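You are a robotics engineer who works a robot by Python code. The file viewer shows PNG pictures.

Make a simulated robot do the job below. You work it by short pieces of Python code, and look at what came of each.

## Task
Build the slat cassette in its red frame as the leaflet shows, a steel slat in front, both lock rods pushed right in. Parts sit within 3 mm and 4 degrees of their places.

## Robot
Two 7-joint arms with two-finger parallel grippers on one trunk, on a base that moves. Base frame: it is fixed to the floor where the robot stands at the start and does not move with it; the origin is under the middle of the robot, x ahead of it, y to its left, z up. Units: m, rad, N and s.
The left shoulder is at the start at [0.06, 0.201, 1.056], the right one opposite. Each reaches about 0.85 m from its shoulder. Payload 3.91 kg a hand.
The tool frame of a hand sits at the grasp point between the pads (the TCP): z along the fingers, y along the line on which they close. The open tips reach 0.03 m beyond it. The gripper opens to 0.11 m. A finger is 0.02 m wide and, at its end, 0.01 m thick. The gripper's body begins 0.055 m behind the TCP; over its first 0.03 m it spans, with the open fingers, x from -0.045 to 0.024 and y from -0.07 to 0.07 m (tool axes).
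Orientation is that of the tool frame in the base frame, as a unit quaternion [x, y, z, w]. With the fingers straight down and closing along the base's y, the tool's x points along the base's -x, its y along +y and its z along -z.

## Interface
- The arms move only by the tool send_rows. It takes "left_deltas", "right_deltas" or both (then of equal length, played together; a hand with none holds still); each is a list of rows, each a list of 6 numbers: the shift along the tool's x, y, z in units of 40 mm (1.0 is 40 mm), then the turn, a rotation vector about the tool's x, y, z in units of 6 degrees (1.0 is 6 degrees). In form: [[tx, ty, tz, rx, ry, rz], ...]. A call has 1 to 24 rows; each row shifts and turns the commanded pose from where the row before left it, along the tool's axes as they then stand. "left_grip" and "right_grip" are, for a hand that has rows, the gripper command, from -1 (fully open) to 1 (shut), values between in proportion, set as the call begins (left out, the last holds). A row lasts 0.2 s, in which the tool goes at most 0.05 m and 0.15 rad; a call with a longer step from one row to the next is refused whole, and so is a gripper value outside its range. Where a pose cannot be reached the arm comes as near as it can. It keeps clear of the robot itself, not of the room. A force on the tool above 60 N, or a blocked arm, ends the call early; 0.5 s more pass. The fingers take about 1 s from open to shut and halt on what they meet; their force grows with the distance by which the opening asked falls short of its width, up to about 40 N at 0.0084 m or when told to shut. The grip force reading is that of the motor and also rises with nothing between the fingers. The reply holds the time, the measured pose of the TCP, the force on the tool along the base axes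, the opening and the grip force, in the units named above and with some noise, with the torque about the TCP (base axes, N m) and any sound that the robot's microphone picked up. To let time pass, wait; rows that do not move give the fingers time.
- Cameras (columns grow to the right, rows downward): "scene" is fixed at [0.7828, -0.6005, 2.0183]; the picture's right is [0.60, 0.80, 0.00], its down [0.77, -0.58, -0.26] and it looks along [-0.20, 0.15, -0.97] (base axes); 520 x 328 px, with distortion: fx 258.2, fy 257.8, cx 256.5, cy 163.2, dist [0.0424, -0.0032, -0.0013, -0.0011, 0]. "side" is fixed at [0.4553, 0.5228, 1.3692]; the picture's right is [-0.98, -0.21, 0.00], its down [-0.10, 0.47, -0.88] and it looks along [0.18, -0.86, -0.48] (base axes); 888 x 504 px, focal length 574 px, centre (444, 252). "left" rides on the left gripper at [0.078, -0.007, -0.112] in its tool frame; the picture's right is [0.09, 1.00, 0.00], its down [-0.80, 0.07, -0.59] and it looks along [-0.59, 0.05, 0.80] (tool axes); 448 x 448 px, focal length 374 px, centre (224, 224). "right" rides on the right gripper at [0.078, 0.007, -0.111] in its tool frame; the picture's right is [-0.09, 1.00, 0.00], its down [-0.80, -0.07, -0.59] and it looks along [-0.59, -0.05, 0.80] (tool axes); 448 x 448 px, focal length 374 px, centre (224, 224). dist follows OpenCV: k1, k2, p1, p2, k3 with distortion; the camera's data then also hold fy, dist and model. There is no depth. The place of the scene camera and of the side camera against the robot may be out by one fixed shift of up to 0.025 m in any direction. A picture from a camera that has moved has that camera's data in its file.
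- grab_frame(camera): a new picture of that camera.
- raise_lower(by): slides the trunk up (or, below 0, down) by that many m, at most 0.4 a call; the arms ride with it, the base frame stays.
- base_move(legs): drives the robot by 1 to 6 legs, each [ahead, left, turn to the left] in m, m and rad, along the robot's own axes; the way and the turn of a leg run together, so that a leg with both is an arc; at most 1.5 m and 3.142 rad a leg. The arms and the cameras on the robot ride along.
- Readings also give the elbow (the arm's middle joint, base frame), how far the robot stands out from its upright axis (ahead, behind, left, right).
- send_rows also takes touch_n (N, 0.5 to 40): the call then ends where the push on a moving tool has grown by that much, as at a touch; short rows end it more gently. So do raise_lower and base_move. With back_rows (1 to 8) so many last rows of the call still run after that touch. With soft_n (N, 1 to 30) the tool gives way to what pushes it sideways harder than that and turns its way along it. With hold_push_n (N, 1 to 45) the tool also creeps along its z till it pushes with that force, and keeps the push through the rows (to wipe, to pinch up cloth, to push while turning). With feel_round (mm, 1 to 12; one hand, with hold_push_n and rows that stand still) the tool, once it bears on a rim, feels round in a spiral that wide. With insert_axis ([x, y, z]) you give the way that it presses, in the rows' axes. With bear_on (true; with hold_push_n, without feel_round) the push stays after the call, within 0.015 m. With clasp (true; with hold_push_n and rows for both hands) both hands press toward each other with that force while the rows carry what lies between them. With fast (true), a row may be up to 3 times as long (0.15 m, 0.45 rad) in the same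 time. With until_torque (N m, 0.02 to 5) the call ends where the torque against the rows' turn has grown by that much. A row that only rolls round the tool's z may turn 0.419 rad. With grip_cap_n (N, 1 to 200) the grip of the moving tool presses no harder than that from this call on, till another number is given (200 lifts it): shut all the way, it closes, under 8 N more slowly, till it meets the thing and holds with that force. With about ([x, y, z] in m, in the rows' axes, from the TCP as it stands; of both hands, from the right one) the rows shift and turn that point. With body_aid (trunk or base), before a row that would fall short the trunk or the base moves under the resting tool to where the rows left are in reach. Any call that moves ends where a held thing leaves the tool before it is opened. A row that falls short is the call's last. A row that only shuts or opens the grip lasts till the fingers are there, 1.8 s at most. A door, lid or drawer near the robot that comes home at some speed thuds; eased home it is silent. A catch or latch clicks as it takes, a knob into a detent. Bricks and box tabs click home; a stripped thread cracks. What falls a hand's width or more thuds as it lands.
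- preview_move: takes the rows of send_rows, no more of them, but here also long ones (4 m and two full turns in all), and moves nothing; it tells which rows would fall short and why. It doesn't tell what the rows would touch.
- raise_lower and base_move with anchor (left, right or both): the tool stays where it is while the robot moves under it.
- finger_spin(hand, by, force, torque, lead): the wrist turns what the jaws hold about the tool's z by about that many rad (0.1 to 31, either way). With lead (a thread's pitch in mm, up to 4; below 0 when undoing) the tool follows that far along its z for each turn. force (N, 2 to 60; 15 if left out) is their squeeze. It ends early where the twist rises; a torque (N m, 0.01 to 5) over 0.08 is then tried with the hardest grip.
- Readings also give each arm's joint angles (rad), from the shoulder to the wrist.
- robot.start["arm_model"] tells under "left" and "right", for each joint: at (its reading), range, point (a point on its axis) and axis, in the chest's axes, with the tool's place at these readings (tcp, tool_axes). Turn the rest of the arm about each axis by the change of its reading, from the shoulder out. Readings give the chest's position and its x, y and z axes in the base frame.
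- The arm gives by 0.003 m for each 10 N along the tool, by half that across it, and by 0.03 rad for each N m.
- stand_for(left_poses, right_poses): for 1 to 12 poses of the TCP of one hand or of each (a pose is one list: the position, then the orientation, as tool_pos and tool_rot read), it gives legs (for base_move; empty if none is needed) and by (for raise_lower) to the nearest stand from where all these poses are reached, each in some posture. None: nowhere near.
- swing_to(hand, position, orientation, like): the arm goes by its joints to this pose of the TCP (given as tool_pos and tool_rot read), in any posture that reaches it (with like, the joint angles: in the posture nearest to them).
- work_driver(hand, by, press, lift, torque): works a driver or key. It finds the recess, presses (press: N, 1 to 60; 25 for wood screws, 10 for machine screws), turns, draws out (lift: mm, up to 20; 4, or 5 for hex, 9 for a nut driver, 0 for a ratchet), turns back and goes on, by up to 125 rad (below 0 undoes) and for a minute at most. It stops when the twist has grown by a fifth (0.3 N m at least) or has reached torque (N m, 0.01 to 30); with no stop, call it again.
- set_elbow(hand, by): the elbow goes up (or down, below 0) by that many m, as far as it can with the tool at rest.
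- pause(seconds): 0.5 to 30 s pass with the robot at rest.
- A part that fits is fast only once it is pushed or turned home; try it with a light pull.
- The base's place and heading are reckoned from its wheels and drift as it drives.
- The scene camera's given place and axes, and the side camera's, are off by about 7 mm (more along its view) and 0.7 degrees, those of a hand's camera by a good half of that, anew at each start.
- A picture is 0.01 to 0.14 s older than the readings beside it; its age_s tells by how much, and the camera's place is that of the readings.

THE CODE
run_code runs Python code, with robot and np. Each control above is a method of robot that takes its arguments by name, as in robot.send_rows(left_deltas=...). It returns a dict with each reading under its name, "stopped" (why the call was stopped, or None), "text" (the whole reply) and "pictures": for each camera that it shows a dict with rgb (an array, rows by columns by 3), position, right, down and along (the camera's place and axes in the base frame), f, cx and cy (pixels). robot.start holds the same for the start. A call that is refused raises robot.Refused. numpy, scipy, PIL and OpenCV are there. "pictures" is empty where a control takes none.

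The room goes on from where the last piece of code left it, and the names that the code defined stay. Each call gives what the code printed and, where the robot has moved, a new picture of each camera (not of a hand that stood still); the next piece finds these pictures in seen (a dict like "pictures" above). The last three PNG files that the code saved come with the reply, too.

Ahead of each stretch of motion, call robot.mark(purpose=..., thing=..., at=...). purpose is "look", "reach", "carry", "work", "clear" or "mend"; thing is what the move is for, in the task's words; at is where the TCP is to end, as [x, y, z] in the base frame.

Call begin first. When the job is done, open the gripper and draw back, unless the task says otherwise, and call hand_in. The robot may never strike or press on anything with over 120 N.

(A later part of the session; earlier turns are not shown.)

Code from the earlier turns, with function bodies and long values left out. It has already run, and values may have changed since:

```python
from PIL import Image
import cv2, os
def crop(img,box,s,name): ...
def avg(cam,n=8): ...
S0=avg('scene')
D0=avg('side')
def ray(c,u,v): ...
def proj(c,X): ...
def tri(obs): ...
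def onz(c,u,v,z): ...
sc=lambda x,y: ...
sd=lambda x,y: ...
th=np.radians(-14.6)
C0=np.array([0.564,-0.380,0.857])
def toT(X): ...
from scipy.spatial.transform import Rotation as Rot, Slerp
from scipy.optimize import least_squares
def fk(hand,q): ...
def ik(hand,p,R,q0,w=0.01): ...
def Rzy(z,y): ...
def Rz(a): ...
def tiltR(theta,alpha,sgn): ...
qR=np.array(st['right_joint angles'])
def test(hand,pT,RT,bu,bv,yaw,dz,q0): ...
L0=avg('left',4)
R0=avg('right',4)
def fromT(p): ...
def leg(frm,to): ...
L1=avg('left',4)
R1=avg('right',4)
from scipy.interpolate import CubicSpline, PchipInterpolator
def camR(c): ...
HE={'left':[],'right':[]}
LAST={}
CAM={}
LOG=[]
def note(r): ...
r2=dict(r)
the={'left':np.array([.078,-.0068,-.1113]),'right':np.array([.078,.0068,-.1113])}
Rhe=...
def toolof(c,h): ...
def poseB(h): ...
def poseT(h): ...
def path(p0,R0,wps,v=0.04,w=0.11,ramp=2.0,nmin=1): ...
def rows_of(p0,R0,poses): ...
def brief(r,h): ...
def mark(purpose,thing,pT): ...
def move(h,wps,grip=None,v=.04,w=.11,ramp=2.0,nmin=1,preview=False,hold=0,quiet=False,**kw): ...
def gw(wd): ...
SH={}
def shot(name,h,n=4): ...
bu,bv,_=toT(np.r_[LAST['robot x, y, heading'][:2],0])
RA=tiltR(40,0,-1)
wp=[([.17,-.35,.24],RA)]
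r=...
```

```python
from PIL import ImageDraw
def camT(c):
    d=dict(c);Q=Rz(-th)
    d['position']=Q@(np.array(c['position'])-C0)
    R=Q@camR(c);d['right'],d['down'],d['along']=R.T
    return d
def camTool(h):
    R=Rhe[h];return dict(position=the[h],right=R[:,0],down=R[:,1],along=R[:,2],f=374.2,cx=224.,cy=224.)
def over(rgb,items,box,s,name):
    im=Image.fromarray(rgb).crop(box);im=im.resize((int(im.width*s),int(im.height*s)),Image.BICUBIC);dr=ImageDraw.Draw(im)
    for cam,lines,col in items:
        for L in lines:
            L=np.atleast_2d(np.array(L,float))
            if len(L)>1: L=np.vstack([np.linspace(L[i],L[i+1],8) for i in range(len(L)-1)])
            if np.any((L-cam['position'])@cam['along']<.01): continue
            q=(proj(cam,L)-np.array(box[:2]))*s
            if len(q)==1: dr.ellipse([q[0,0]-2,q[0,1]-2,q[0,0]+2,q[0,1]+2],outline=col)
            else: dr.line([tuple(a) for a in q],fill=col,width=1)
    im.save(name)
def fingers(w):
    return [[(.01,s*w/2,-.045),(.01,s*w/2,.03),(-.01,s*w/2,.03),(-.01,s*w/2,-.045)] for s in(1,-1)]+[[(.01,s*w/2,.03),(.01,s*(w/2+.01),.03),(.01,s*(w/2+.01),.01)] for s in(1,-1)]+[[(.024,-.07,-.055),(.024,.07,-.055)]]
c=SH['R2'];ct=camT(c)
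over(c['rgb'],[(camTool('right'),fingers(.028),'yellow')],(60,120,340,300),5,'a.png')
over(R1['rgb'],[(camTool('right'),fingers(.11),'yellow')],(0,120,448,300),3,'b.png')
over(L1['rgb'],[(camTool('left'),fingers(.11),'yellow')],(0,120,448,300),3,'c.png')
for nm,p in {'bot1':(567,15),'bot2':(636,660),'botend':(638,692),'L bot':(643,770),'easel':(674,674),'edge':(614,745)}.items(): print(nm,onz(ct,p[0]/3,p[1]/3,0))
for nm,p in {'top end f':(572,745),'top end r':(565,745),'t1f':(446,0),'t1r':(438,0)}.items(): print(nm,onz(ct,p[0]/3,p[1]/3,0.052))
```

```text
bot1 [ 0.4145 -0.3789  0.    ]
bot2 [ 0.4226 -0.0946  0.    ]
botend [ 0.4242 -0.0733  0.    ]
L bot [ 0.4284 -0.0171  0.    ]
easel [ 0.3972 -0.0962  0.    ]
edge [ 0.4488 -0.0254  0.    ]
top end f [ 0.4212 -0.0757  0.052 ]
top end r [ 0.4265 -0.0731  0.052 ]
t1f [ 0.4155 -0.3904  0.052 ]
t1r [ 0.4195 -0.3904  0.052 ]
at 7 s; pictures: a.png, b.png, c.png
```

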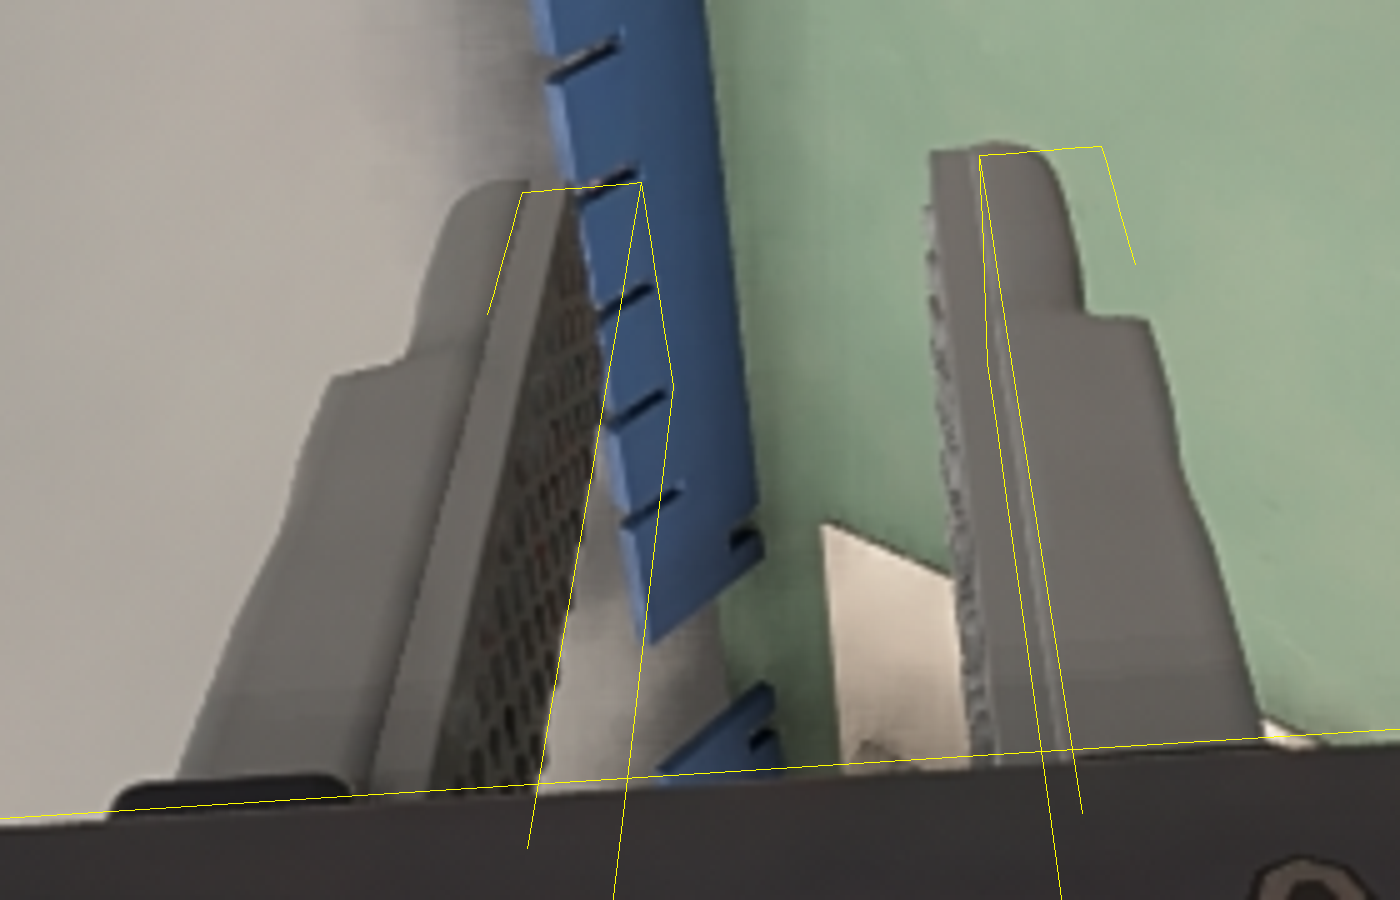

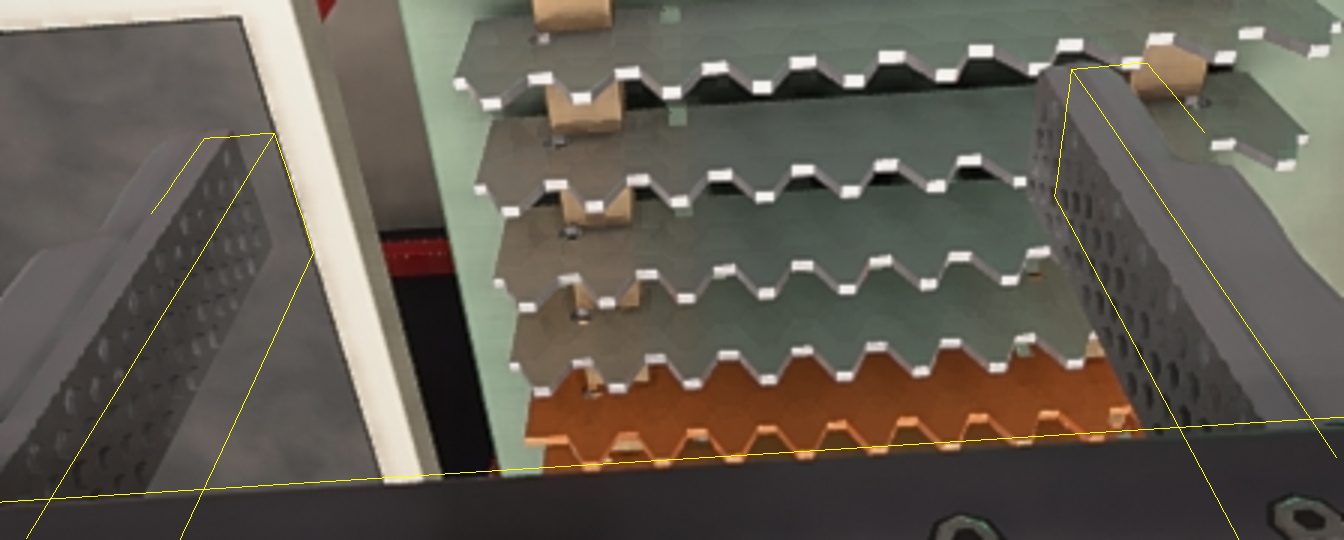

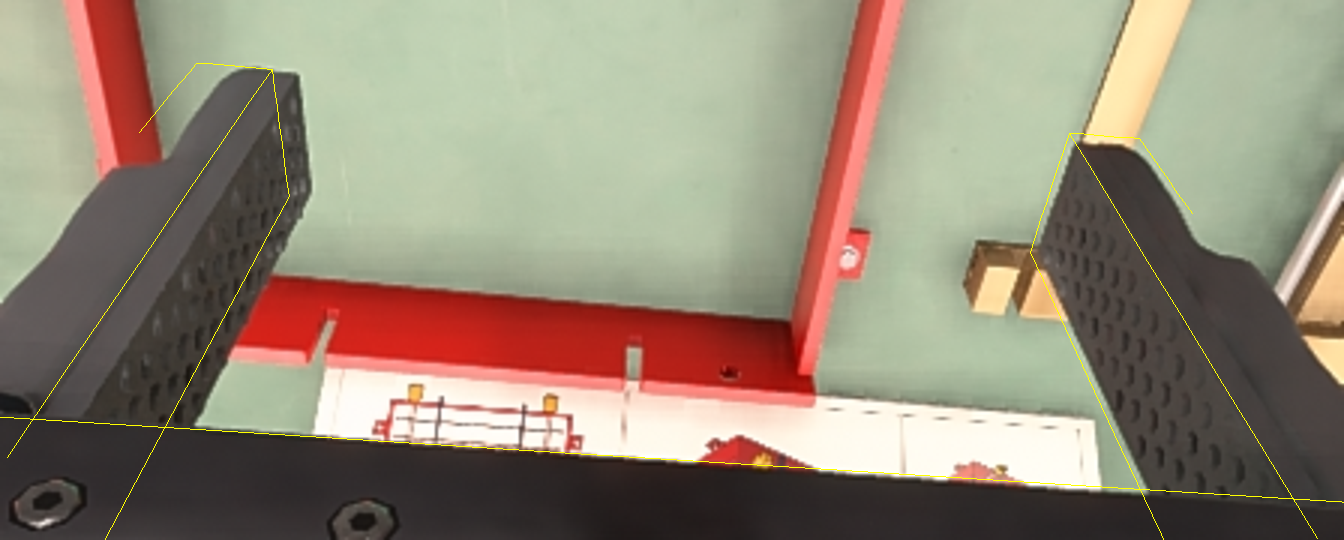

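```python
from scipy.ndimage import map_coordinates, gaussian_filter1d
PAR={};SIG={};P0={}
def addp(n,v,s): PAR[n]=float(v);P0[n]=float(v);SIG[n]=s
for h in('left','right'):
    for i in range(3): addp(f'{h}_t{i}',0,.004);addp(f'{h}_r{i}',0,.008)
for h in('scene','side'):
    for i in range(3): addp(f'{h}_t{i}',0,.02);addp(f'{h}_r{i}',0,.02)
for n,v,s in[('s0u',0,.01),('s0v',0,.01),('s0a',0,.02),('fu',0,.02),('fv',0,.02),('fa',0,.03),('fz',0,.01),
 ('padx',.01,.0005),('pady',0,.0007),('tipz',.03,.001),('railx',.024,.001),('railz',-.055,.002),
 ('A',.15,.01),('t1',.008,.003),('B',.16,.01),('H1',.06,.01),('Bs',.157,.01),('t2',.008,.003),('H2',.05,.01),('sv',.08,.01),('sw',.007,.002),('sz',.028,.01),('hv',.12,.01),('hz',.045,.01)]: addp(n,v,s)
SH['S0']=S0;S0['hand']='scene';SH['D0']=D0;D0['hand']='side'
SH['L0']['stand']='s0';SH['R0']['stand']='s0'
def corr(cam,h,P):
    R=np.c_[cam['right'],cam['down'],cam['along']]
    d=dict(cam);d['position']=cam['position']+R@np.array([P[f'{h}_t{i}'] for i in range(3)])
    R2=R@Rot.from_rotvec([P[f'{h}_r{i}'] for i in range(3)]).as_matrix()
    d['right'],d['down'],d['along']=R2.T;return d
def shift(cam,u,v,a,z=0):
    d=dict(cam);Q=Rz(a);d['position']=Q@cam['position']+[u,v,z]
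    for k in('right','down','along'): d[k]=Q@cam[k]
    return d
def camW(c,P=None):
    P=P or PAR
    if isinstance(c,str): c=SH[c]
    if '_T' not in c: c['_T']={k:v for k,v in camT(c).items() if k!='rgb'}
    d=corr(c['_T'],c['hand'],P)
    s=c.get('stand')
    if s: d=shift(d,P[s+'u'],P[s+'v'],P[s+'a'])
    return d
def camG(h,P=None): return corr(camTool(h),h,P or PAR)
def F2W(X,P=None):
    P=P or PAR;return np.array(X,float)@Rz(P['fa']).T+[P['fu'],P['fv'],P['fz']]
def frame_boxes(P):
    A,t1,B,H1,Bs,t2,H2=[P[k] for k in('A','t1','B','H1','Bs','t2','H2')]
    return [((-A,-B,0),(-A+t1,B,H1)),((A-t1,-B,0),(A,B,H1)),((-A+t1,Bs-t2,0),(A-t1,Bs,H2)),((-A+t1,-Bs,0),(A-t1,-Bs+t2,H2))]
def frame_segs(P):
    A,t1,B,H1,Bs,t2,H2,sv,sw,sz=[P[k] for k in('A','t1','B','H1','Bs','t2','H2','sv','sw','sz')];S={}
    for su in(-1,1):
        for nm,uu in(('o',A),('i',A-t1)):
            u=su*uu
            for j,(a,b) in enumerate([(-B+.003,-sv-.008),(-sv+.008,sv-.008),(sv+.008,B-.003)]): S[f'top{su}{nm}{j}']=[(u,a,H1),(u,b,H1)]
            if nm=='i': S[f'bot{su}{nm}']=[(u,-Bs+t2+.004,0),(u,Bs-t2-.004,0)]
            else: S[f'bot{su}{nm}']=[(u,-B+.004,0),(u,B-.004,0)]
            for s in(-1,1):
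                if nm=='o': S[f'vert{su}{s}']=[(u,s*B,.004),(u,s*B,H1-.004)]
                for e in(-1,1): S[f'slot{su}{nm}{s}{e}']=[(u,s*sv+e*sw/2,sz+.003),(u,s*sv+e*sw/2,H1-.008)]
        for s in(-1,1): S[f'end{su}{s}']=[(su*(A-.002),s*B,H1),(su*(A-t1+.002),s*B,H1)]
    for s in(-1,1):
        for nm,vv in(('o',Bs),('i',Bs-t2)):
            S[f'stop{s}{nm}']=[(-A+t1+.004,s*vv,H2),(A-t1-.004,s*vv,H2)]
            S[f'sbot{s}{nm}']=[(-.08 if nm=='o' else -A+t1+.004,s*vv,0),(.08 if nm=='o' else A-t1-.004,s*vv,0)]
    return {k:F2W(v,P) for k,v in S.items()}
def tool_segs(P,w):
    S={}
    for s in(-1,1):
        y=s*(w/2+P['pady'])
        S[f'near{s}']=[(P['padx'],y,-.03),(P['padx'],y,.026)]
        S[f'far{s}']=[(-P['padx'],y,0.0),(-P['padx'],y,.026)]
        S[f'tip{s}']=[(.008,y,P['tipz']),(-.008,y,P['tipz'])]
    S['rail']=[(P['railx'],-.04,P['railz']),(P['railx'],.04,P['railz'])]
    return {k:np.array(v) for k,v in S.items()}
PTS=[] # (shot, space, fn(P)->X, pixel, sigma)
def tp(sx,sy,w): return lambda P:np.array([sx*P['padx'],sy*(w/2+P['pady']),P['tipz']])
PTS+=[('R2','tool',tp(1,1,.028),(60+931/5,120+151/5),1),('R2','tool',tp(1,-1,.028),(60+566/5,120+183/5),1.5),
('R1','tool',tp(1,1,.1102),(1043/3,120+67/3),1),('R1','tool',tp(-1,1,.1102),(1027/3,120+194/3),1),('R1','tool',tp(1,-1,.1102),(235/3,120+132/3),1),('R1','tool',tp(-1,-1,.1102),(272/3,120+243/3),1),
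('L1','tool',tp(1,-1,.11),(298/3,120+73/3),1),('L1','tool',tp(-1,-1,.11),(312/3,120+188/3),1),('L1','tool',tp(1,1,.11),(1079/3,120+144/3),1),('L1','tool',tp(-1,1,.11),(1039/3,120+252/3),1)]
def fc(su,sv_,inner=False,top=True): return lambda P:F2W([su*(P['A']-inner*P['t1']),sv_*P['B'],P['H1']*top],P)
def fh(su,sv_,inner): return lambda P:F2W([su*(P['A']-inner*P['t1']),sv_*P['hv'],P['hz']],P)
def fs(su,sv_,inner): return lambda P:F2W([su*(P['A']-inner*P['t1']),sv_*P['sv'],P['sz']],P)
s_=lambda x,y:(120+x/4,70+y/4);d_=lambda x,y:(340+x/4,110+y/4)
PTS+=[('S0','w',fc(-1,1),s_(658,187),1.5),('S0','w',fc(-1,-1),s_(397,288),1.5),('S0','w',fc(1,1),s_(769,429),1.5),('S0','w',fc(1,-1),s_(497,539),1.5),
('D0','w',fc(-1,1),d_(808,752),1),('D0','w',fc(-1,-1),d_(1030,410),1),('D0','w',fc(1,1),d_(93,566),1),('D0','w',fc(1,-1),d_(443,297),1),('D0','w',fc(-1,1,top=False),d_(799,884),1),('D0','w',fc(1,1,top=False),d_(102,687),1),
('D0','w',fh(1,1,1),d_(165,548),1),('D0','w',fh(1,-1,1),d_(420,347),1),('D0','w',fh(-1,1,0),d_(844,720),1),('D0','w',fh(-1,-1,0),d_(1005,467),1),('D0','w',fs(1,1,1),d_(224,546),1),('D0','w',fs(1,-1,1),d_(379,423),1),
('L1','w',fc(-1,1),(989/3,61/3),1),('L1','w',fc(-1,1,True),(985/3,87/3),1),('L1','w',fc(1,1),(813/3,766/3),1),('L1','w',fh(1,1,1),(729/3,732/3),1),('L1','w',fs(1,1,1),(635/3,697/3),1),('L1','w',fs(1,-1,1),(333/3,670/3),1),
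('R0','w',fc(-1,-1,top=False),(850/3,30+515/3),1),('R0','w',fc(-1,-1),(864/3,30+594/3),1),('R0','w',fh(-1,-1,0),(963/3,30+592/3),1),('R0','w',fs(-1,-1,0),(1057/3,30+575/3),1),
('L0','w',fh(-1,1,0),(175/3,30+380/3),1),('L0','w',fs(-1,1,0),(80/3,30+319/3),1)]
EDG={} # (shot,group)-> list of (segname, pts)
GROUPS={'frame':('w',lambda P,c:frame_segs(P)),'tool':('tool',lambda P,c:tool_segs(P,c['width']))}
def resid(P,only=None):
    out=[];cams={};memo={}
    def cam(n,sp):
        if (n,sp) not in cams: cams[n,sp]=camG(SH[n]['hand'],P) if sp=='tool' else camW(n,P)
        return cams[n,sp]
    for n,sp,fn,px,sg in PTS:
        if only is None or n in only: out.append((proj(cam(n,sp),fn(P))[0]-px)/sg)
    for (n,g),lst in EDG.items():
        if only is not None and n not in only: continue
        sp,fn=GROUPS[g];key=(g,n if sp=='tool' else None)
        if key not in memo: memo[key]=fn(P,SH[n])
        S=memo[key];c=cam(n,sp);R=np.c_[c['right'],c['down'],c['along']]
        for k,rays,wt in lst:
            a,b=(S[k]-c['position'])@R;nn=np.cross(a,b);nn/=np.hypot(nn[0],nn[1])
            out.append((rays@nn)*c['f']*wt)
    return np.concatenate(out) if out else np.zeros(0)
def solve(free=None,only=None,show=True):
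    free=free or list(PAR)
    sg=np.array([SIG[k] for k in free]);p0=np.array([P0[k] for k in free])
    def f(x):
        P=dict(PAR);P.update(zip(free,p0+x*sg));r=resid(P,only)
        r=np.sign(r)*np.sqrt(2*np.log1p(r*r/2)) if True else r
        return np.r_[r,x]
    s=least_squares(f,(np.array([PAR[k] for k in free])-p0)/sg,method='lm',max_nfev=40*len(free))
    PAR.update(zip(free,map(float,p0+s.x*sg)))
    sd_=np.sqrt(np.diag(np.linalg.inv(s.jac.T@s.jac)))*sg
    if show: print('rms',np.sqrt(np.mean(s.fun**2)).round(3),len(s.fun),' '.join(f'{k}={PAR[k]*1e3:.1f}±{e*1e3:.1f}' for k,e in zip(free,sd_)))
solve()
def show(n,groups,box,s,name):
    c=SH[n];items=[]
    for g in groups:
        sp,fn=GROUPS[g];items.append((camG(c['hand']) if sp=='tool' else camW(n),list(fn(PAR,c).values()),'yellow' if sp=='tool' else 'cyan'))
    over(c['rgb'],items,box,s,name)
show('L1',['frame','tool'],(0,0,448,300),3,'a.png');show('R0',['frame','tool'],(0,100,448,300),3,'b.png');show('D0',['frame'],(350,170,620,340),5,'c.png')
```

```text
rms 0.407 124 left_t0=-2.5±1.1 left_r0=-2.0±6.1 left_t1=0.1±1.2 left_r1=1.6±6.1 left_t2=-4.8±1.4 left_r2=-10.5±3.4 right_t0=4.5±1.2 right_r0=-0.6±6.3 right_t1=0.4±1.2 right_r1=3.1±6.5 right_t2=0.7±1.4 right_r2=-2.4±3.8 scene_t0=0.5±15.2 scene_r0=-8.2±13.0 scene_t1=5.9±15.2 scene_r1=3.0±12.9 scene_t2=-8.2±14.0 scene_r2=5.1±12.8 side_t0=-13.0±5.9 side_r0=-0.3±5.0 side_t1=3.2±5.6 side_r1=13.4±6.4 side_t2=11.1±7.2 side_r2=5.2±4.7 s0u=-0.6±2.0 s0v=-5.2±2.1 s0a=-7.0±12.2 fu=8.0±2.6 fv=-4.6±2.0 fa=-14.8±5.3 fz=-8.0±3.7 padx=9.5±0.2 pady=0.7±0.4 tipz=30.1±0.9 railx=24.0±1.0 railz=-55.0±2.0 A=153.7±1.3 t1=7.6±0.9 B=164.1±1.2 H1=58.0±1.5 Bs=157.0±10.0 t2=8.0±3.0 H2=50.0±10.0 sv=74.6±0.9 sw=7.0±2.0 sz=25.2±1.8 hv=121.5±1.0 hz=47.3±1.6
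at 7 s; pictures: a.png, b.png, c.png
```

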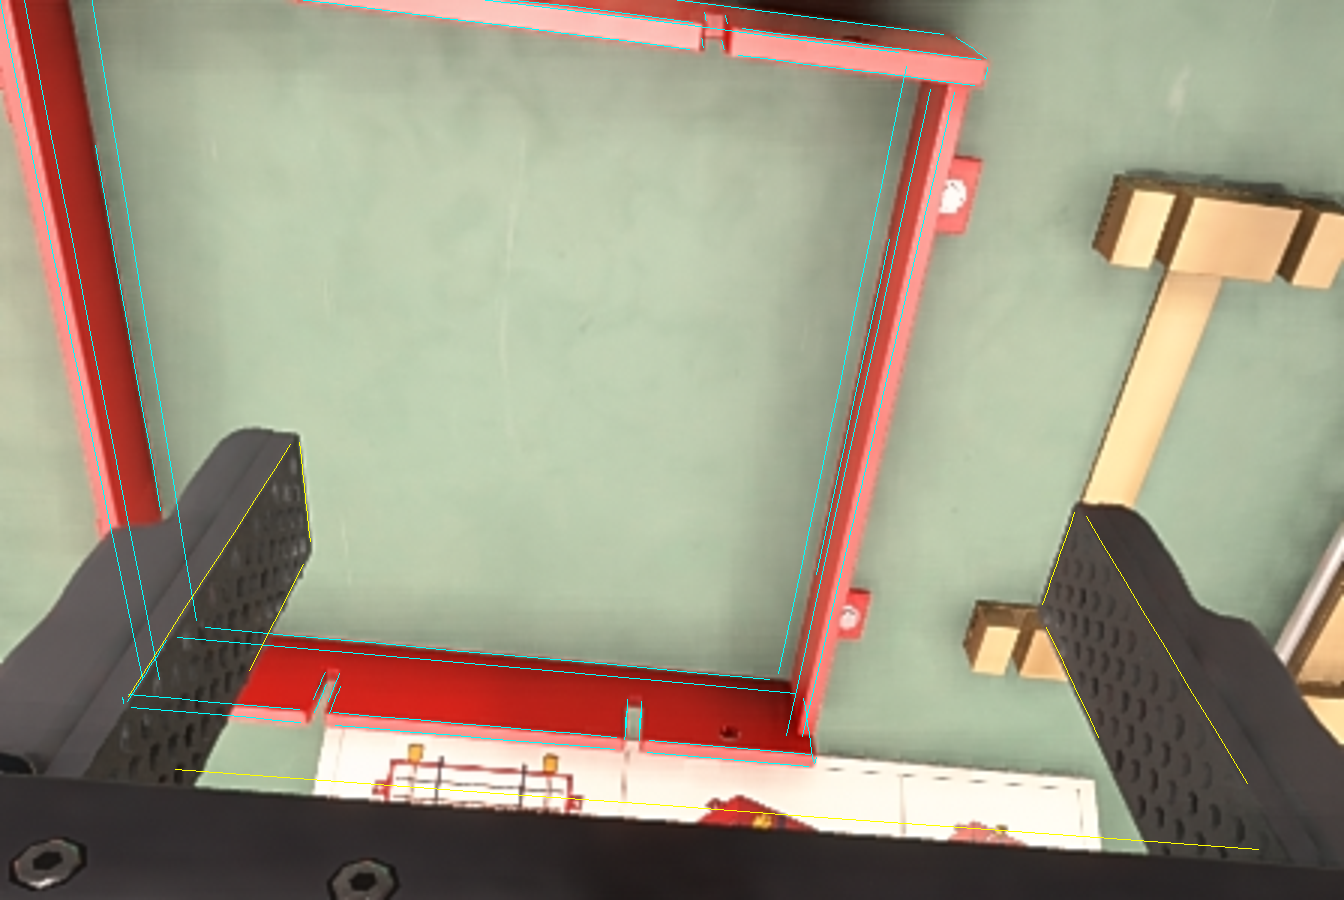

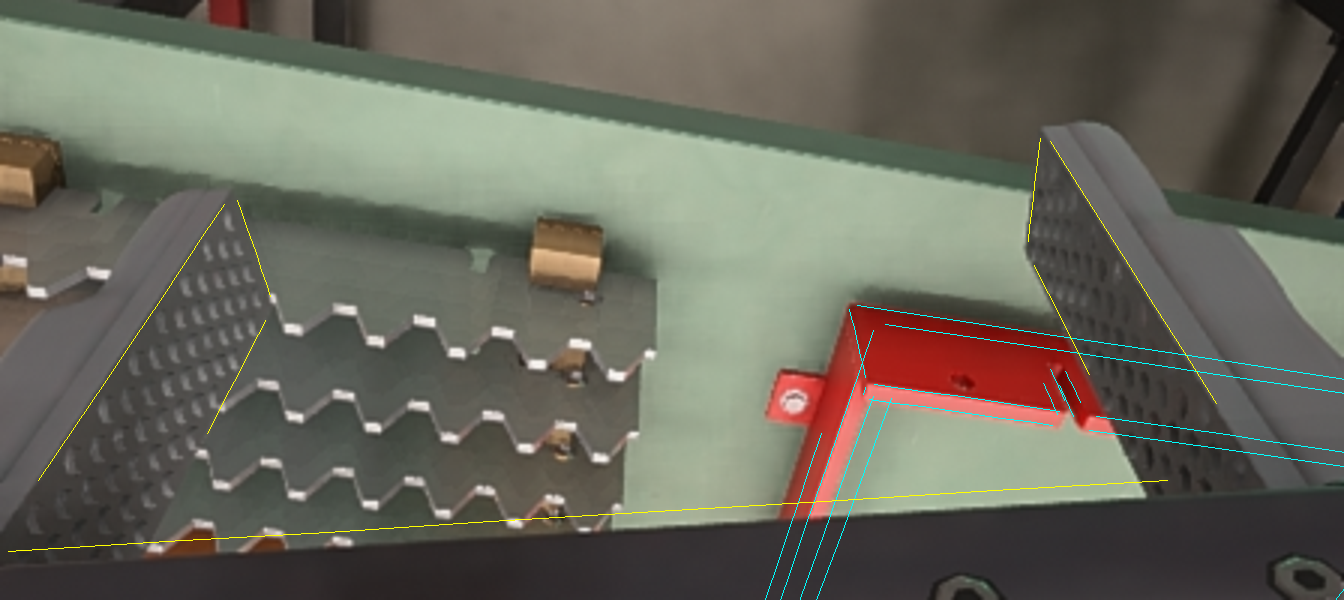

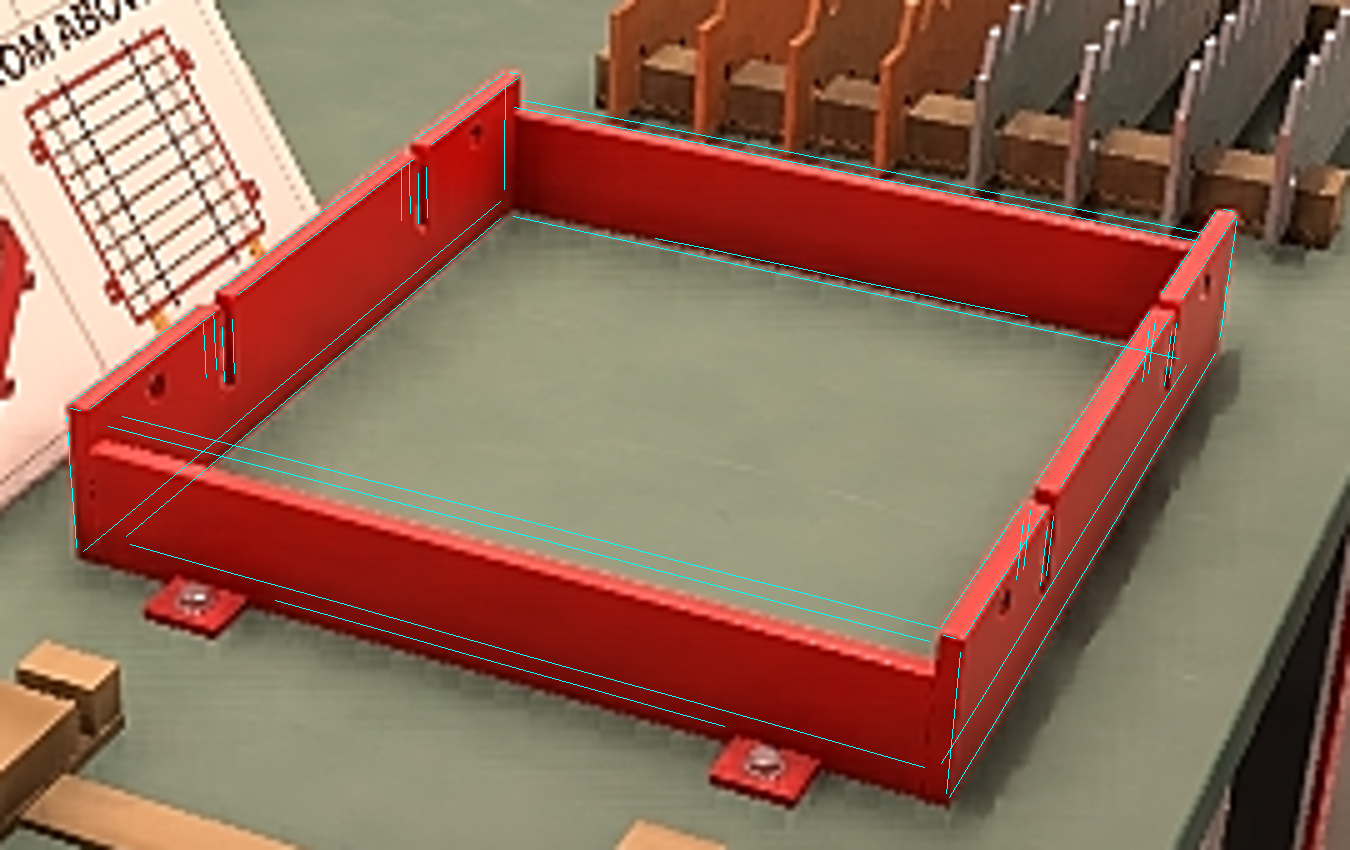

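```python
def setp(n,v): PAR[n]=float(v);P0[n]=float(v)
setp('Bs',.164);setp('H2',.044);setp('railx',.0225);SIG['railx']=.002
def hit_boxes(o,X,boxes,eps=.0012):
    d=X-o;L=np.linalg.norm(d);d=d/L;d[np.abs(d)<1e-9]=1e-9
    for lo,hi in boxes:
        t0=(np.array(lo)+2e-4-o)/d;t1=(np.array(hi)-2e-4-o)/d
        a=np.minimum(t0,t1).max();b=np.maximum(t0,t1).min()
        if a<b and b>0 and a<L-eps: return True
    return False
def gmask(c):
    m=np.zeros(c['rgb'].shape[:2],np.uint8)
    if c['hand'] not in('left','right'): return m
    g=camG(c['hand']);w=c['width']
    def hull(pts): cv2.fillConvexPoly(m,cv2.convexHull(np.round(proj(g,np.array(pts))).astype(np.int32)),1)
    for s in(-1,1):
        hull([(x,s*(w/2+y),z) for x in(-.0105,.0105) for y in(0,.0105) for z in(.031,0)])
        hull([(x,s*(w/2+y),z) for x in(-.0105,.0115) for y in(0,.0175) for z in(.011,-.055)])
    hull([(x,y,z) for x in(-.03,.0235) for y in(-.075,.075) for z in(-.055,-.08)]);m[300:]=1
    return cv2.dilate(m,np.ones((7,7),np.uint8))
def edges(n,g,rng=3.0,step=4,occ=None,mask=None,thr=6,skip=(),wmax=6):
    c=SH[n];sp,fn=GROUPS[g];S=fn(PAR,c);cam=camG(c['hand']) if sp=='tool' else camW(n)
    img=c['rgb'].astype(float);H,W=img.shape[:2];R=np.c_[cam['right'],cam['down'],cam['along']]
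    m=gmask(c) if sp!='tool' else np.zeros((H,W),np.uint8)
    if mask is not None: m=m|mask
    lst=[];vis=[]
    for k,(a,b) in S.items():
        if any(k.startswith(s) for s in skip): continue
        if min((a-cam['position'])@cam['along'],(b-cam['position'])@cam['along'])<.02: continue
        pa,pb=proj(cam,np.array([a,b]));L=np.linalg.norm(pb-pa)
        if L<2.0: continue
        t=(pb-pa)/L;nr=np.array([-t[1],t[0]]);N=int(np.clip(L/step,1,40));rays=[]
        for f in (np.arange(N)+.5)/N:
            X=a+(b-a)*f;p=proj(cam,X)[0]
            if not(4<p[0]<W-4 and 4<p[1]<H-4) or m[int(p[1]),int(p[0])]: continue
            if occ is not None and occ(cam['position'],X): continue
            d=np.arange(-rng-1.5,rng+1.51,.25);tt=np.linspace(-1,1,5)*min(step/2,L/2)
            q=p[None,None]+d[:,None,None]*nr+tt[None,:,None]*t
            pr=np.stack([map_coordinates(img[...,j],[q[...,1]-.5,q[...,0]-.5],order=1,mode='nearest').mean(1) for j in range(3)],1)
            gr=np.linalg.norm(gaussian_filter1d(pr,2.0,axis=0,order=1,mode='nearest'),axis=1)*4
            idx=[i for i in range(1,len(d)-1) if gr[i]>=gr[i-1] and gr[i]>gr[i+1] and abs(d[i])<=rng and gr[i]>thr]
            if not idx: continue
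            i=max(idx,key=lambda i:gr[i]*np.exp(-.5*(d[i]/(rng*.6))**2))
            o=d[i]+.25*.5*(gr[i-1]-gr[i+1])/(gr[i-1]-2*gr[i]+gr[i+1]);e=p+o*nr
            dd=ray(cam,*e)[1]@R;rays.append(dd/dd[2]);vis.append(e)
        if rays: lst.append((k,np.array(rays),min(1,np.sqrt(wmax/len(rays)))/.5))
    EDG[n,g]=lst;c['vis_'+g]=np.array(vis);return len(vis)
def occF(o,X):
    Q=Rz(-PAR['fa']);t=np.array([PAR['fu'],PAR['fv'],PAR['fz']]);return hit_boxes(Q@(o-t),Q@(X-t),frame_boxes(PAR))
for n,v,s in[('cL',.165,.01),('ct',.006,.002),('cH',.052,.01),('cp',.033,.005),('cw',.005,.002),('cz',.03,.01),('nu',.15,.01),('nw',.009,.003),('nz',.01,.005),
 ('c1u',.418,.02),('c1v',-.235,.02),('c1a',-.02,.05),('c2u',.425,.02),('c2v',.15,.02),('c2a',-.02,.05),('wu',.45,.02),('eu',.39,.02),('ev0',-.095,.02),('ev1',.33,.02),('tb',.443,.02)]: addp(n,v,s)
def car_local(P,faces=(-1,1)):
    L,t,H,p,w,z,nu,nw,nz=[P[k] for k in('cL','ct','cH','cp','cw','cz','nu','nw','nz')];S={}
    cs=[(i-3.5)*p for i in range(8)];e=[-L-.004]+cs+[L+.004]
    for f in faces:
        x=f*t/2
        for j in range(9): S[f'top{f}_{j}']=[(x,e[j]+.007,H),(x,e[j+1]-.007,H)]
        S[f'bot{f}']=[(x,-nu+.012,0),(x,nu-.012,0)]
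        for s in(-1,1):
            S[f'end{f}_{s}']=[(x,s*L,.004),(x,s*L,H-.004)]
            S[f'ntop{f}_{s}']=[(x,s*nu-nw/2+.001,nz),(x,s*nu+nw/2-.001,nz)]
            for q in(-1,1): S[f'nside{f}_{s}{q}']=[(x,s*nu+q*nw/2,.004),(x,s*nu+q*nw/2,nz-.001)]
            for j in range(8): S[f'slot{f}_{j}_{s}']=[(x,cs[j]+s*w/2,z+.002),(x,cs[j]+s*w/2,H-.006)]
    return {k:np.array(v) for k,v in S.items()}
def C2W(X,i,P): return np.array(X,float)@Rz(P[f'c{i}a']).T+[P[f'c{i}u'],P[f'c{i}v'],P['fz']]
for i in(1,2): GROUPS[f'car{i}']=('w',(lambda i:lambda P,c:{k:C2W(v,i,P) for k,v in car_local(P).items()})(i))
def occC(i):
    def f(o,X):
        Q=Rz(-PAR[f'c{i}a']);t=np.array([PAR[f'c{i}u'],PAR[f'c{i}v'],PAR['fz']])
        return hit_boxes(Q@(o-t),Q@(X-t),[((-PAR['ct']/2,-PAR['cL'],0),(PAR['ct']/2,PAR['cL'],PAR['cH']))])
    return f
def cpt(i,f,s,top): return lambda P:C2W([f*P['ct']/2,s*P['cL'],P['cH']*top],i,P)
def cslot(i,j): return lambda P:C2W([-P['ct']/2,(j-3.5)*P['cp'],P['cz']],i,P)
def cnot(i,s): return lambda P:C2W([-P['ct']/2,s*P['nu'],P['nz']],i,P)
a6=lambda x,y:(190+x/6,190+y/6);b8=lambda x,y:(150+x/8,200+y/8);r3=lambda x,y:(x/3,y/3)
PTS+=[('R2','w',cpt(1,-1,1,1),r3(573,745),1),('R2','w',cpt(1,-1,1,0),r3(638,692),1),('R2','w',cpt(2,-1,-1,0),r3(643,770),1),('R2','w',cnot(1,1),r3(619,688),1.5),('R2','w',cnot(1,-1),r3(533,5),1.5)]
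PTS+=[('R2','w',cslot(1,j),r3(*p),1) for j,p in enumerate([(513,113),(527,213),(540,304),(552,387),(563,464),(571,533),(580,598),(589,656)])]
PTS+=[('D0','w',cpt(2,-1,1,1),b8(150,514),1),('D0','w',cpt(2,1,1,1),b8(128,503),1),('D0','w',cpt(2,-1,1,0),b8(205,728),1),('D0','w',cnot(2,1),b8(262,630),1),('D0','w',cslot(2,7),b8(357,495),1),('D0','w',cslot(2,6),b8(482,428),1),('D0','w',cslot(2,5),b8(598,361),1),
('D0','w',cpt(1,-1,-1,1),d_(240,123),1),('D0','w',cpt(1,-1,-1,0),d_(241,198),1),
('S0','w',cpt(1,0,-1,1),a6(150,587),1.5),('S0','w',cpt(1,0,1,1),a6(607,390),1.5),('S0','w',cpt(2,0,-1,1),a6(683,358),1.5),('S0','w',cpt(2,0,1,1),a6(1112,181),1.5),
('R2','w',lambda P:F2W([P['eu'],P['ev0'],.003],P),r3(674,674),1),('S0','w',lambda P:F2W([P['eu'],P['ev0'],.003],P),a6(549,353),1),
('D0','w',lambda P:F2W([P['eu'],P['ev1'],.003],P),b8(295,767),1),('S0','w',lambda P:F2W([P['eu'],P['ev1'],.003],P),a6(1067,128),1)]
def free_pt(name,X0,obs,sg=1):
    for i in range(3): addp(f'{name}{i}',X0[i],.03)
    for n,px in obs: PTS.append((n,'w',lambda P:F2W([P[name+'0'],P[name+'1'],P[name+'2']],P),px,sg))
free_pt('wsL',(.44,.45,.05),[('S0',s_(1138,575)),('D0',(87,296))]);free_pt('wsR',(.44,-.52,.05),[('S0',s_(250,968)),('D0',d_(298,62))])
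free_pt('lTL',(.337,.334,.265),[('S0',s_(1096,498)),('D0',(169,142))]);free_pt('lTR',(.337,-.087,.265),[('S0',s_(652,692)),('D0',(347.5,82))])
free_pt('tBL',(.432,.498,0),[('S0',s_(1146,555)),('D0',(69,345))]);free_pt('tFR',(-.22,-.57,0),[('S0',s_(44,381)),('D0',(661,177)),('R1',(100+88/4,60+36/4))])
free_pt('tFL',(-.22,.498,0),[('S0',s_(876,67)),('L0',(1019/3,30+467/3))])
for k in('tBL2','tFR2','tFL2'): setp(k,0);SIG[k]=1e-4
solve(show=False)
for it in range(2):
    for n in('L1','R0','L0','D0'): edges(n,'frame',rng=3 if it==0 else 2,occ=occF)
    for n in('L1','R1','R2','L0','R0'): edges(n,'tool',rng=4 if it==0 else 2.5,thr=3)
    edges('R2','car1',rng=2,occ=occC(1),skip=('slot','nside','ntop'))
    solve(show=it==1)
show('L1',['frame','tool'],(0,0,448,300),3,'a.png');show('R2',['car1','car2','tool'],(100,0,340,300),4,'b.png');show('D0',['frame','car1','car2'],(150,130,620,340),3,'c.png')
```

```text
rms 0.334 1841 left_t0=-3.0±0.3 left_r0=-4.8±1.3 left_t1=-0.2±0.5 left_r1=4.6±1.7 left_t2=-6.2±0.7 left_r2=-8.7±0.8 right_t0=4.6±0.2 right_r0=-2.8±1.5 right_t1=0.3±0.5 right_r1=3.8±1.1 right_t2=-0.2±0.7 right_r2=-2.8±0.7 scene_t0=-0.1±8.1 scene_r0=-10.9±9.2 scene_t1=4.3±11.2 scene_r1=4.8±6.3 scene_t2=-8.0±4.0 scene_r2=6.2±3.7 side_t0=-16.0±1.4 side_r0=-0.3±1.1 side_t1=2.5±1.6 side_r1=14.7±1.5 side_t2=6.6±1.7 side_r2=3.0±1.1 s0u=-0.7±0.4 s0v=-5.7±0.3 s0a=-5.3±2.1 fu=8.8±0.6 fv=-3.8±0.5 fa=-13.2±1.4 fz=-7.7±1.2 padx=9.7±0.0 pady=0.8±0.1 tipz=30.0±0.8 railx=22.3±1.5 railz=-55.2±1.5 A=154.3±0.3 t1=7.8±0.1 B=164.6±0.3 H1=59.4±0.3 Bs=164.4±0.3 t2=7.9±0.2 H2=44.0±0.3 sv=74.8±0.2 sw=7.1±0.4 sz=25.5±0.9 hv=121.8±0.7 hz=48.1±0.8 cL=165.7±0.7 ct=6.2±0.2 cH=51.5±0.4 cp=34.3±0.2 cw=5.0±2.0 cz=31.4±0.6 nu=150.3±1.2 nw=9.0±3.0 nz=14.5±1.3 c1u=421.7±1.3 c1v=-230.6±0.9 c1a=-21.1±1.9 c2u=431.0±1.4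 c2v=156.0±1.5 c2a=-12.5±8.9 wu=450.0±20.0 eu=384.8±1.7 ev0=-83.8±2.0 ev1=337.1±2.0 tb=443.0±20.0 wsL0=443.2±4.2 wsL1=453.5±2.5 wsL2=53.1±2.8 wsR0=446.8±3.3 wsR1=-530.2±4.9 wsR2=50.4±3.6 lTL0=339.0±3.8 lTL1=338.6±3.0 lTL2=267.6±2.0 lTR0=342.9±3.0 lTR1=-85.7±3.8 lTR2=266.1±2.2 tBL0=436.3±2.5 tBL1=502.5±1.8 tBL2=-0.0±0.1 tFR0=-218.8±1.3 tFR1=-577.9±1.2 tFR2=-0.0±0.1 tFL0=-221.0±1.8 tFL1=497.5±1.7 tFL2=0.0±0.1
at 7 s; pictures: a.png, b.png, c.png
```

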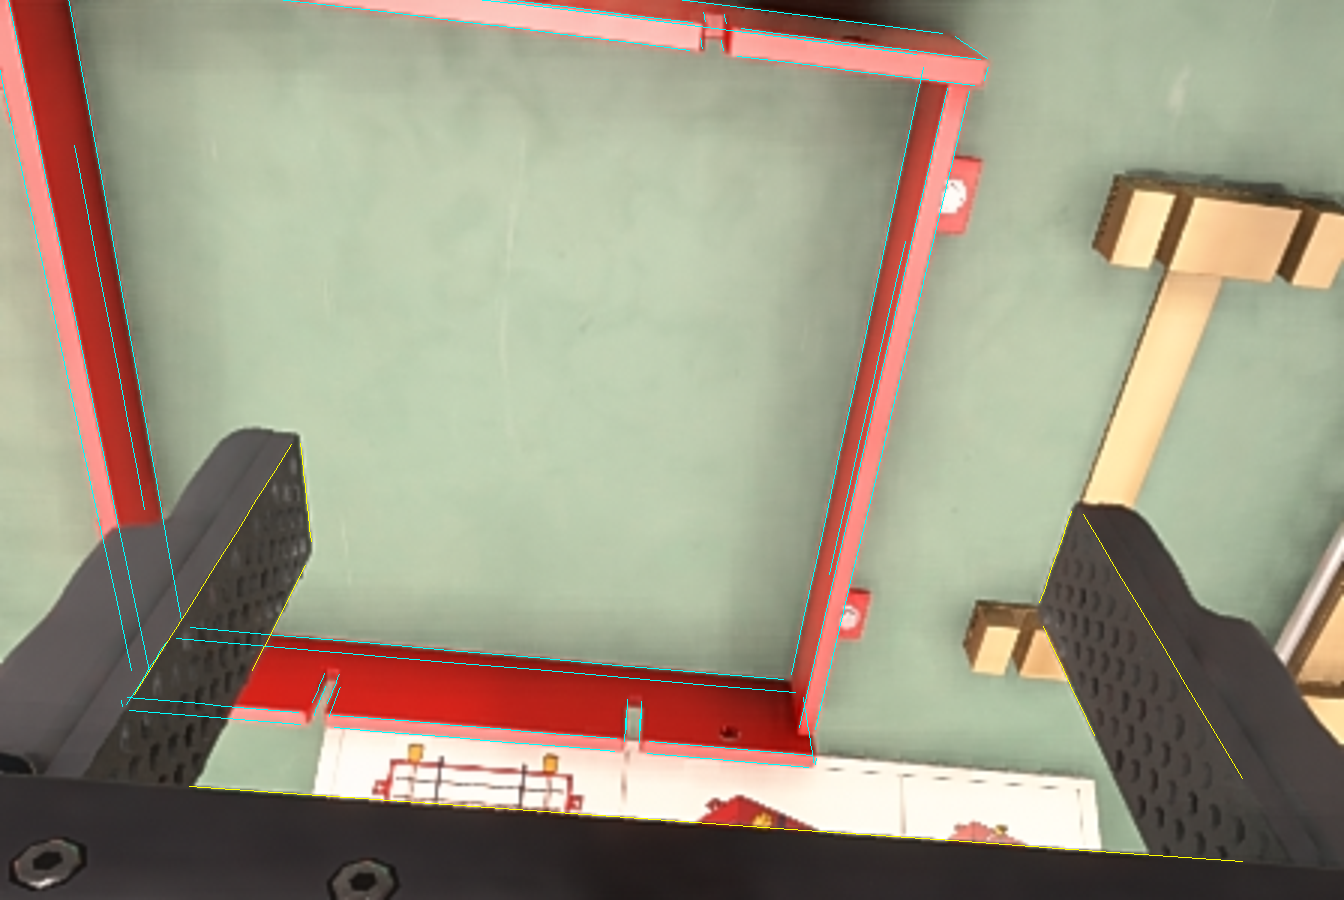

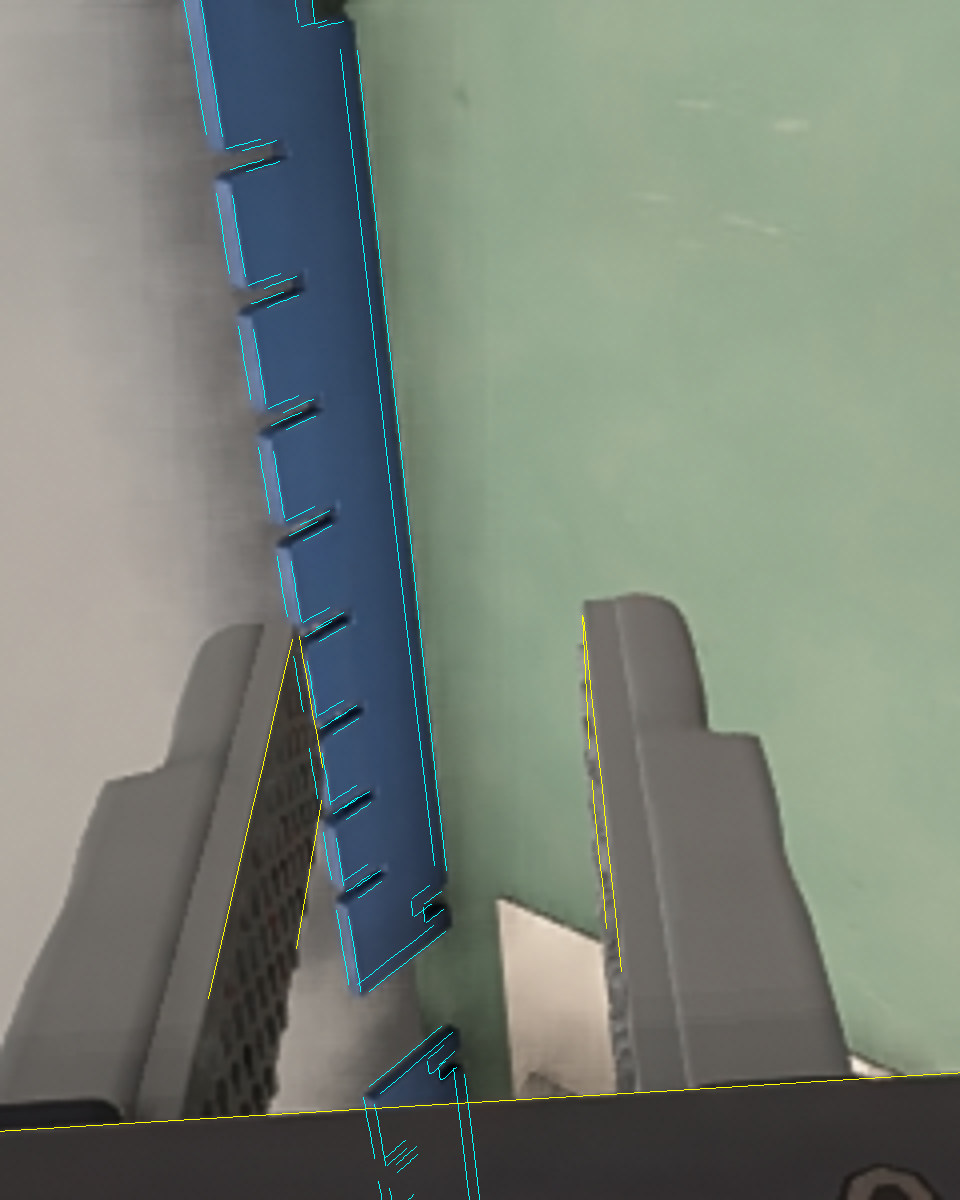

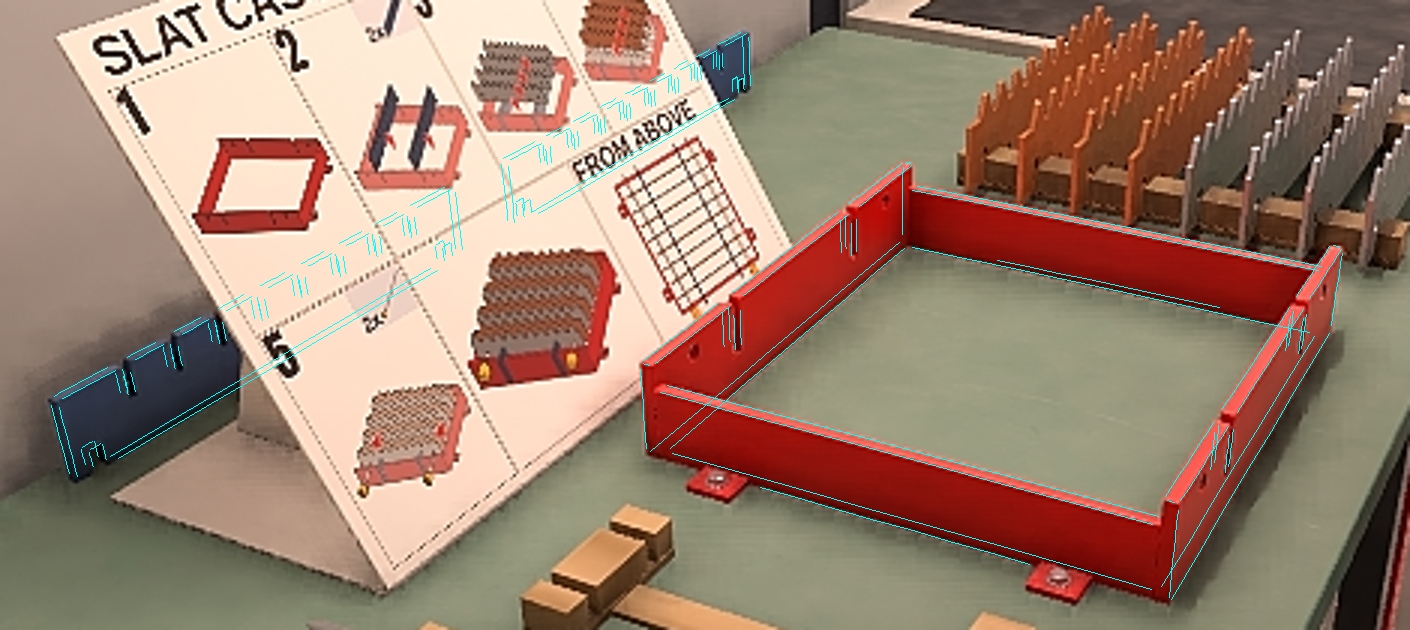

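```python
RA=Rz(PAR['c1a'])@tiltR(40,0,-1)
wp=[([.30,-.26,.17],RA),([.385,-.2306,.10],RA)]
r=move('right',wp,preview=True)
if 'every row' in r['text']:
    mark('reach','blue carrier (right one)',wp[-1][0])
    r=move('right',wp)
    c=shot('R3','right');print(LAST['right_joint angles'],toT(LAST['right_elbow']),LAST['trunk travel left (down, up)'])
    show('R3',['car1','car2','tool'],(60,0,380,300),4,'a.png')
```

```text
10 every row is in reach
t=9.8 stop=None p=[ 0.3856 -0.2323  0.0996] F=[ 0.1049 -0.7994  0.4   ] M=[0.0265 0.0172 0.03  ] w=0.028 gf=0.0
   ["right joints allow a turn about the tool's z of: [5.061, -1.396]"]
[0.117, 1.141, -0.12, 0.569, -0.136, 0.689, -1.733] [-0.0546 -0.1882  0.3185] [-0.5, 0.09]
at 10 s; pictures: scene, right, side, a.png
```

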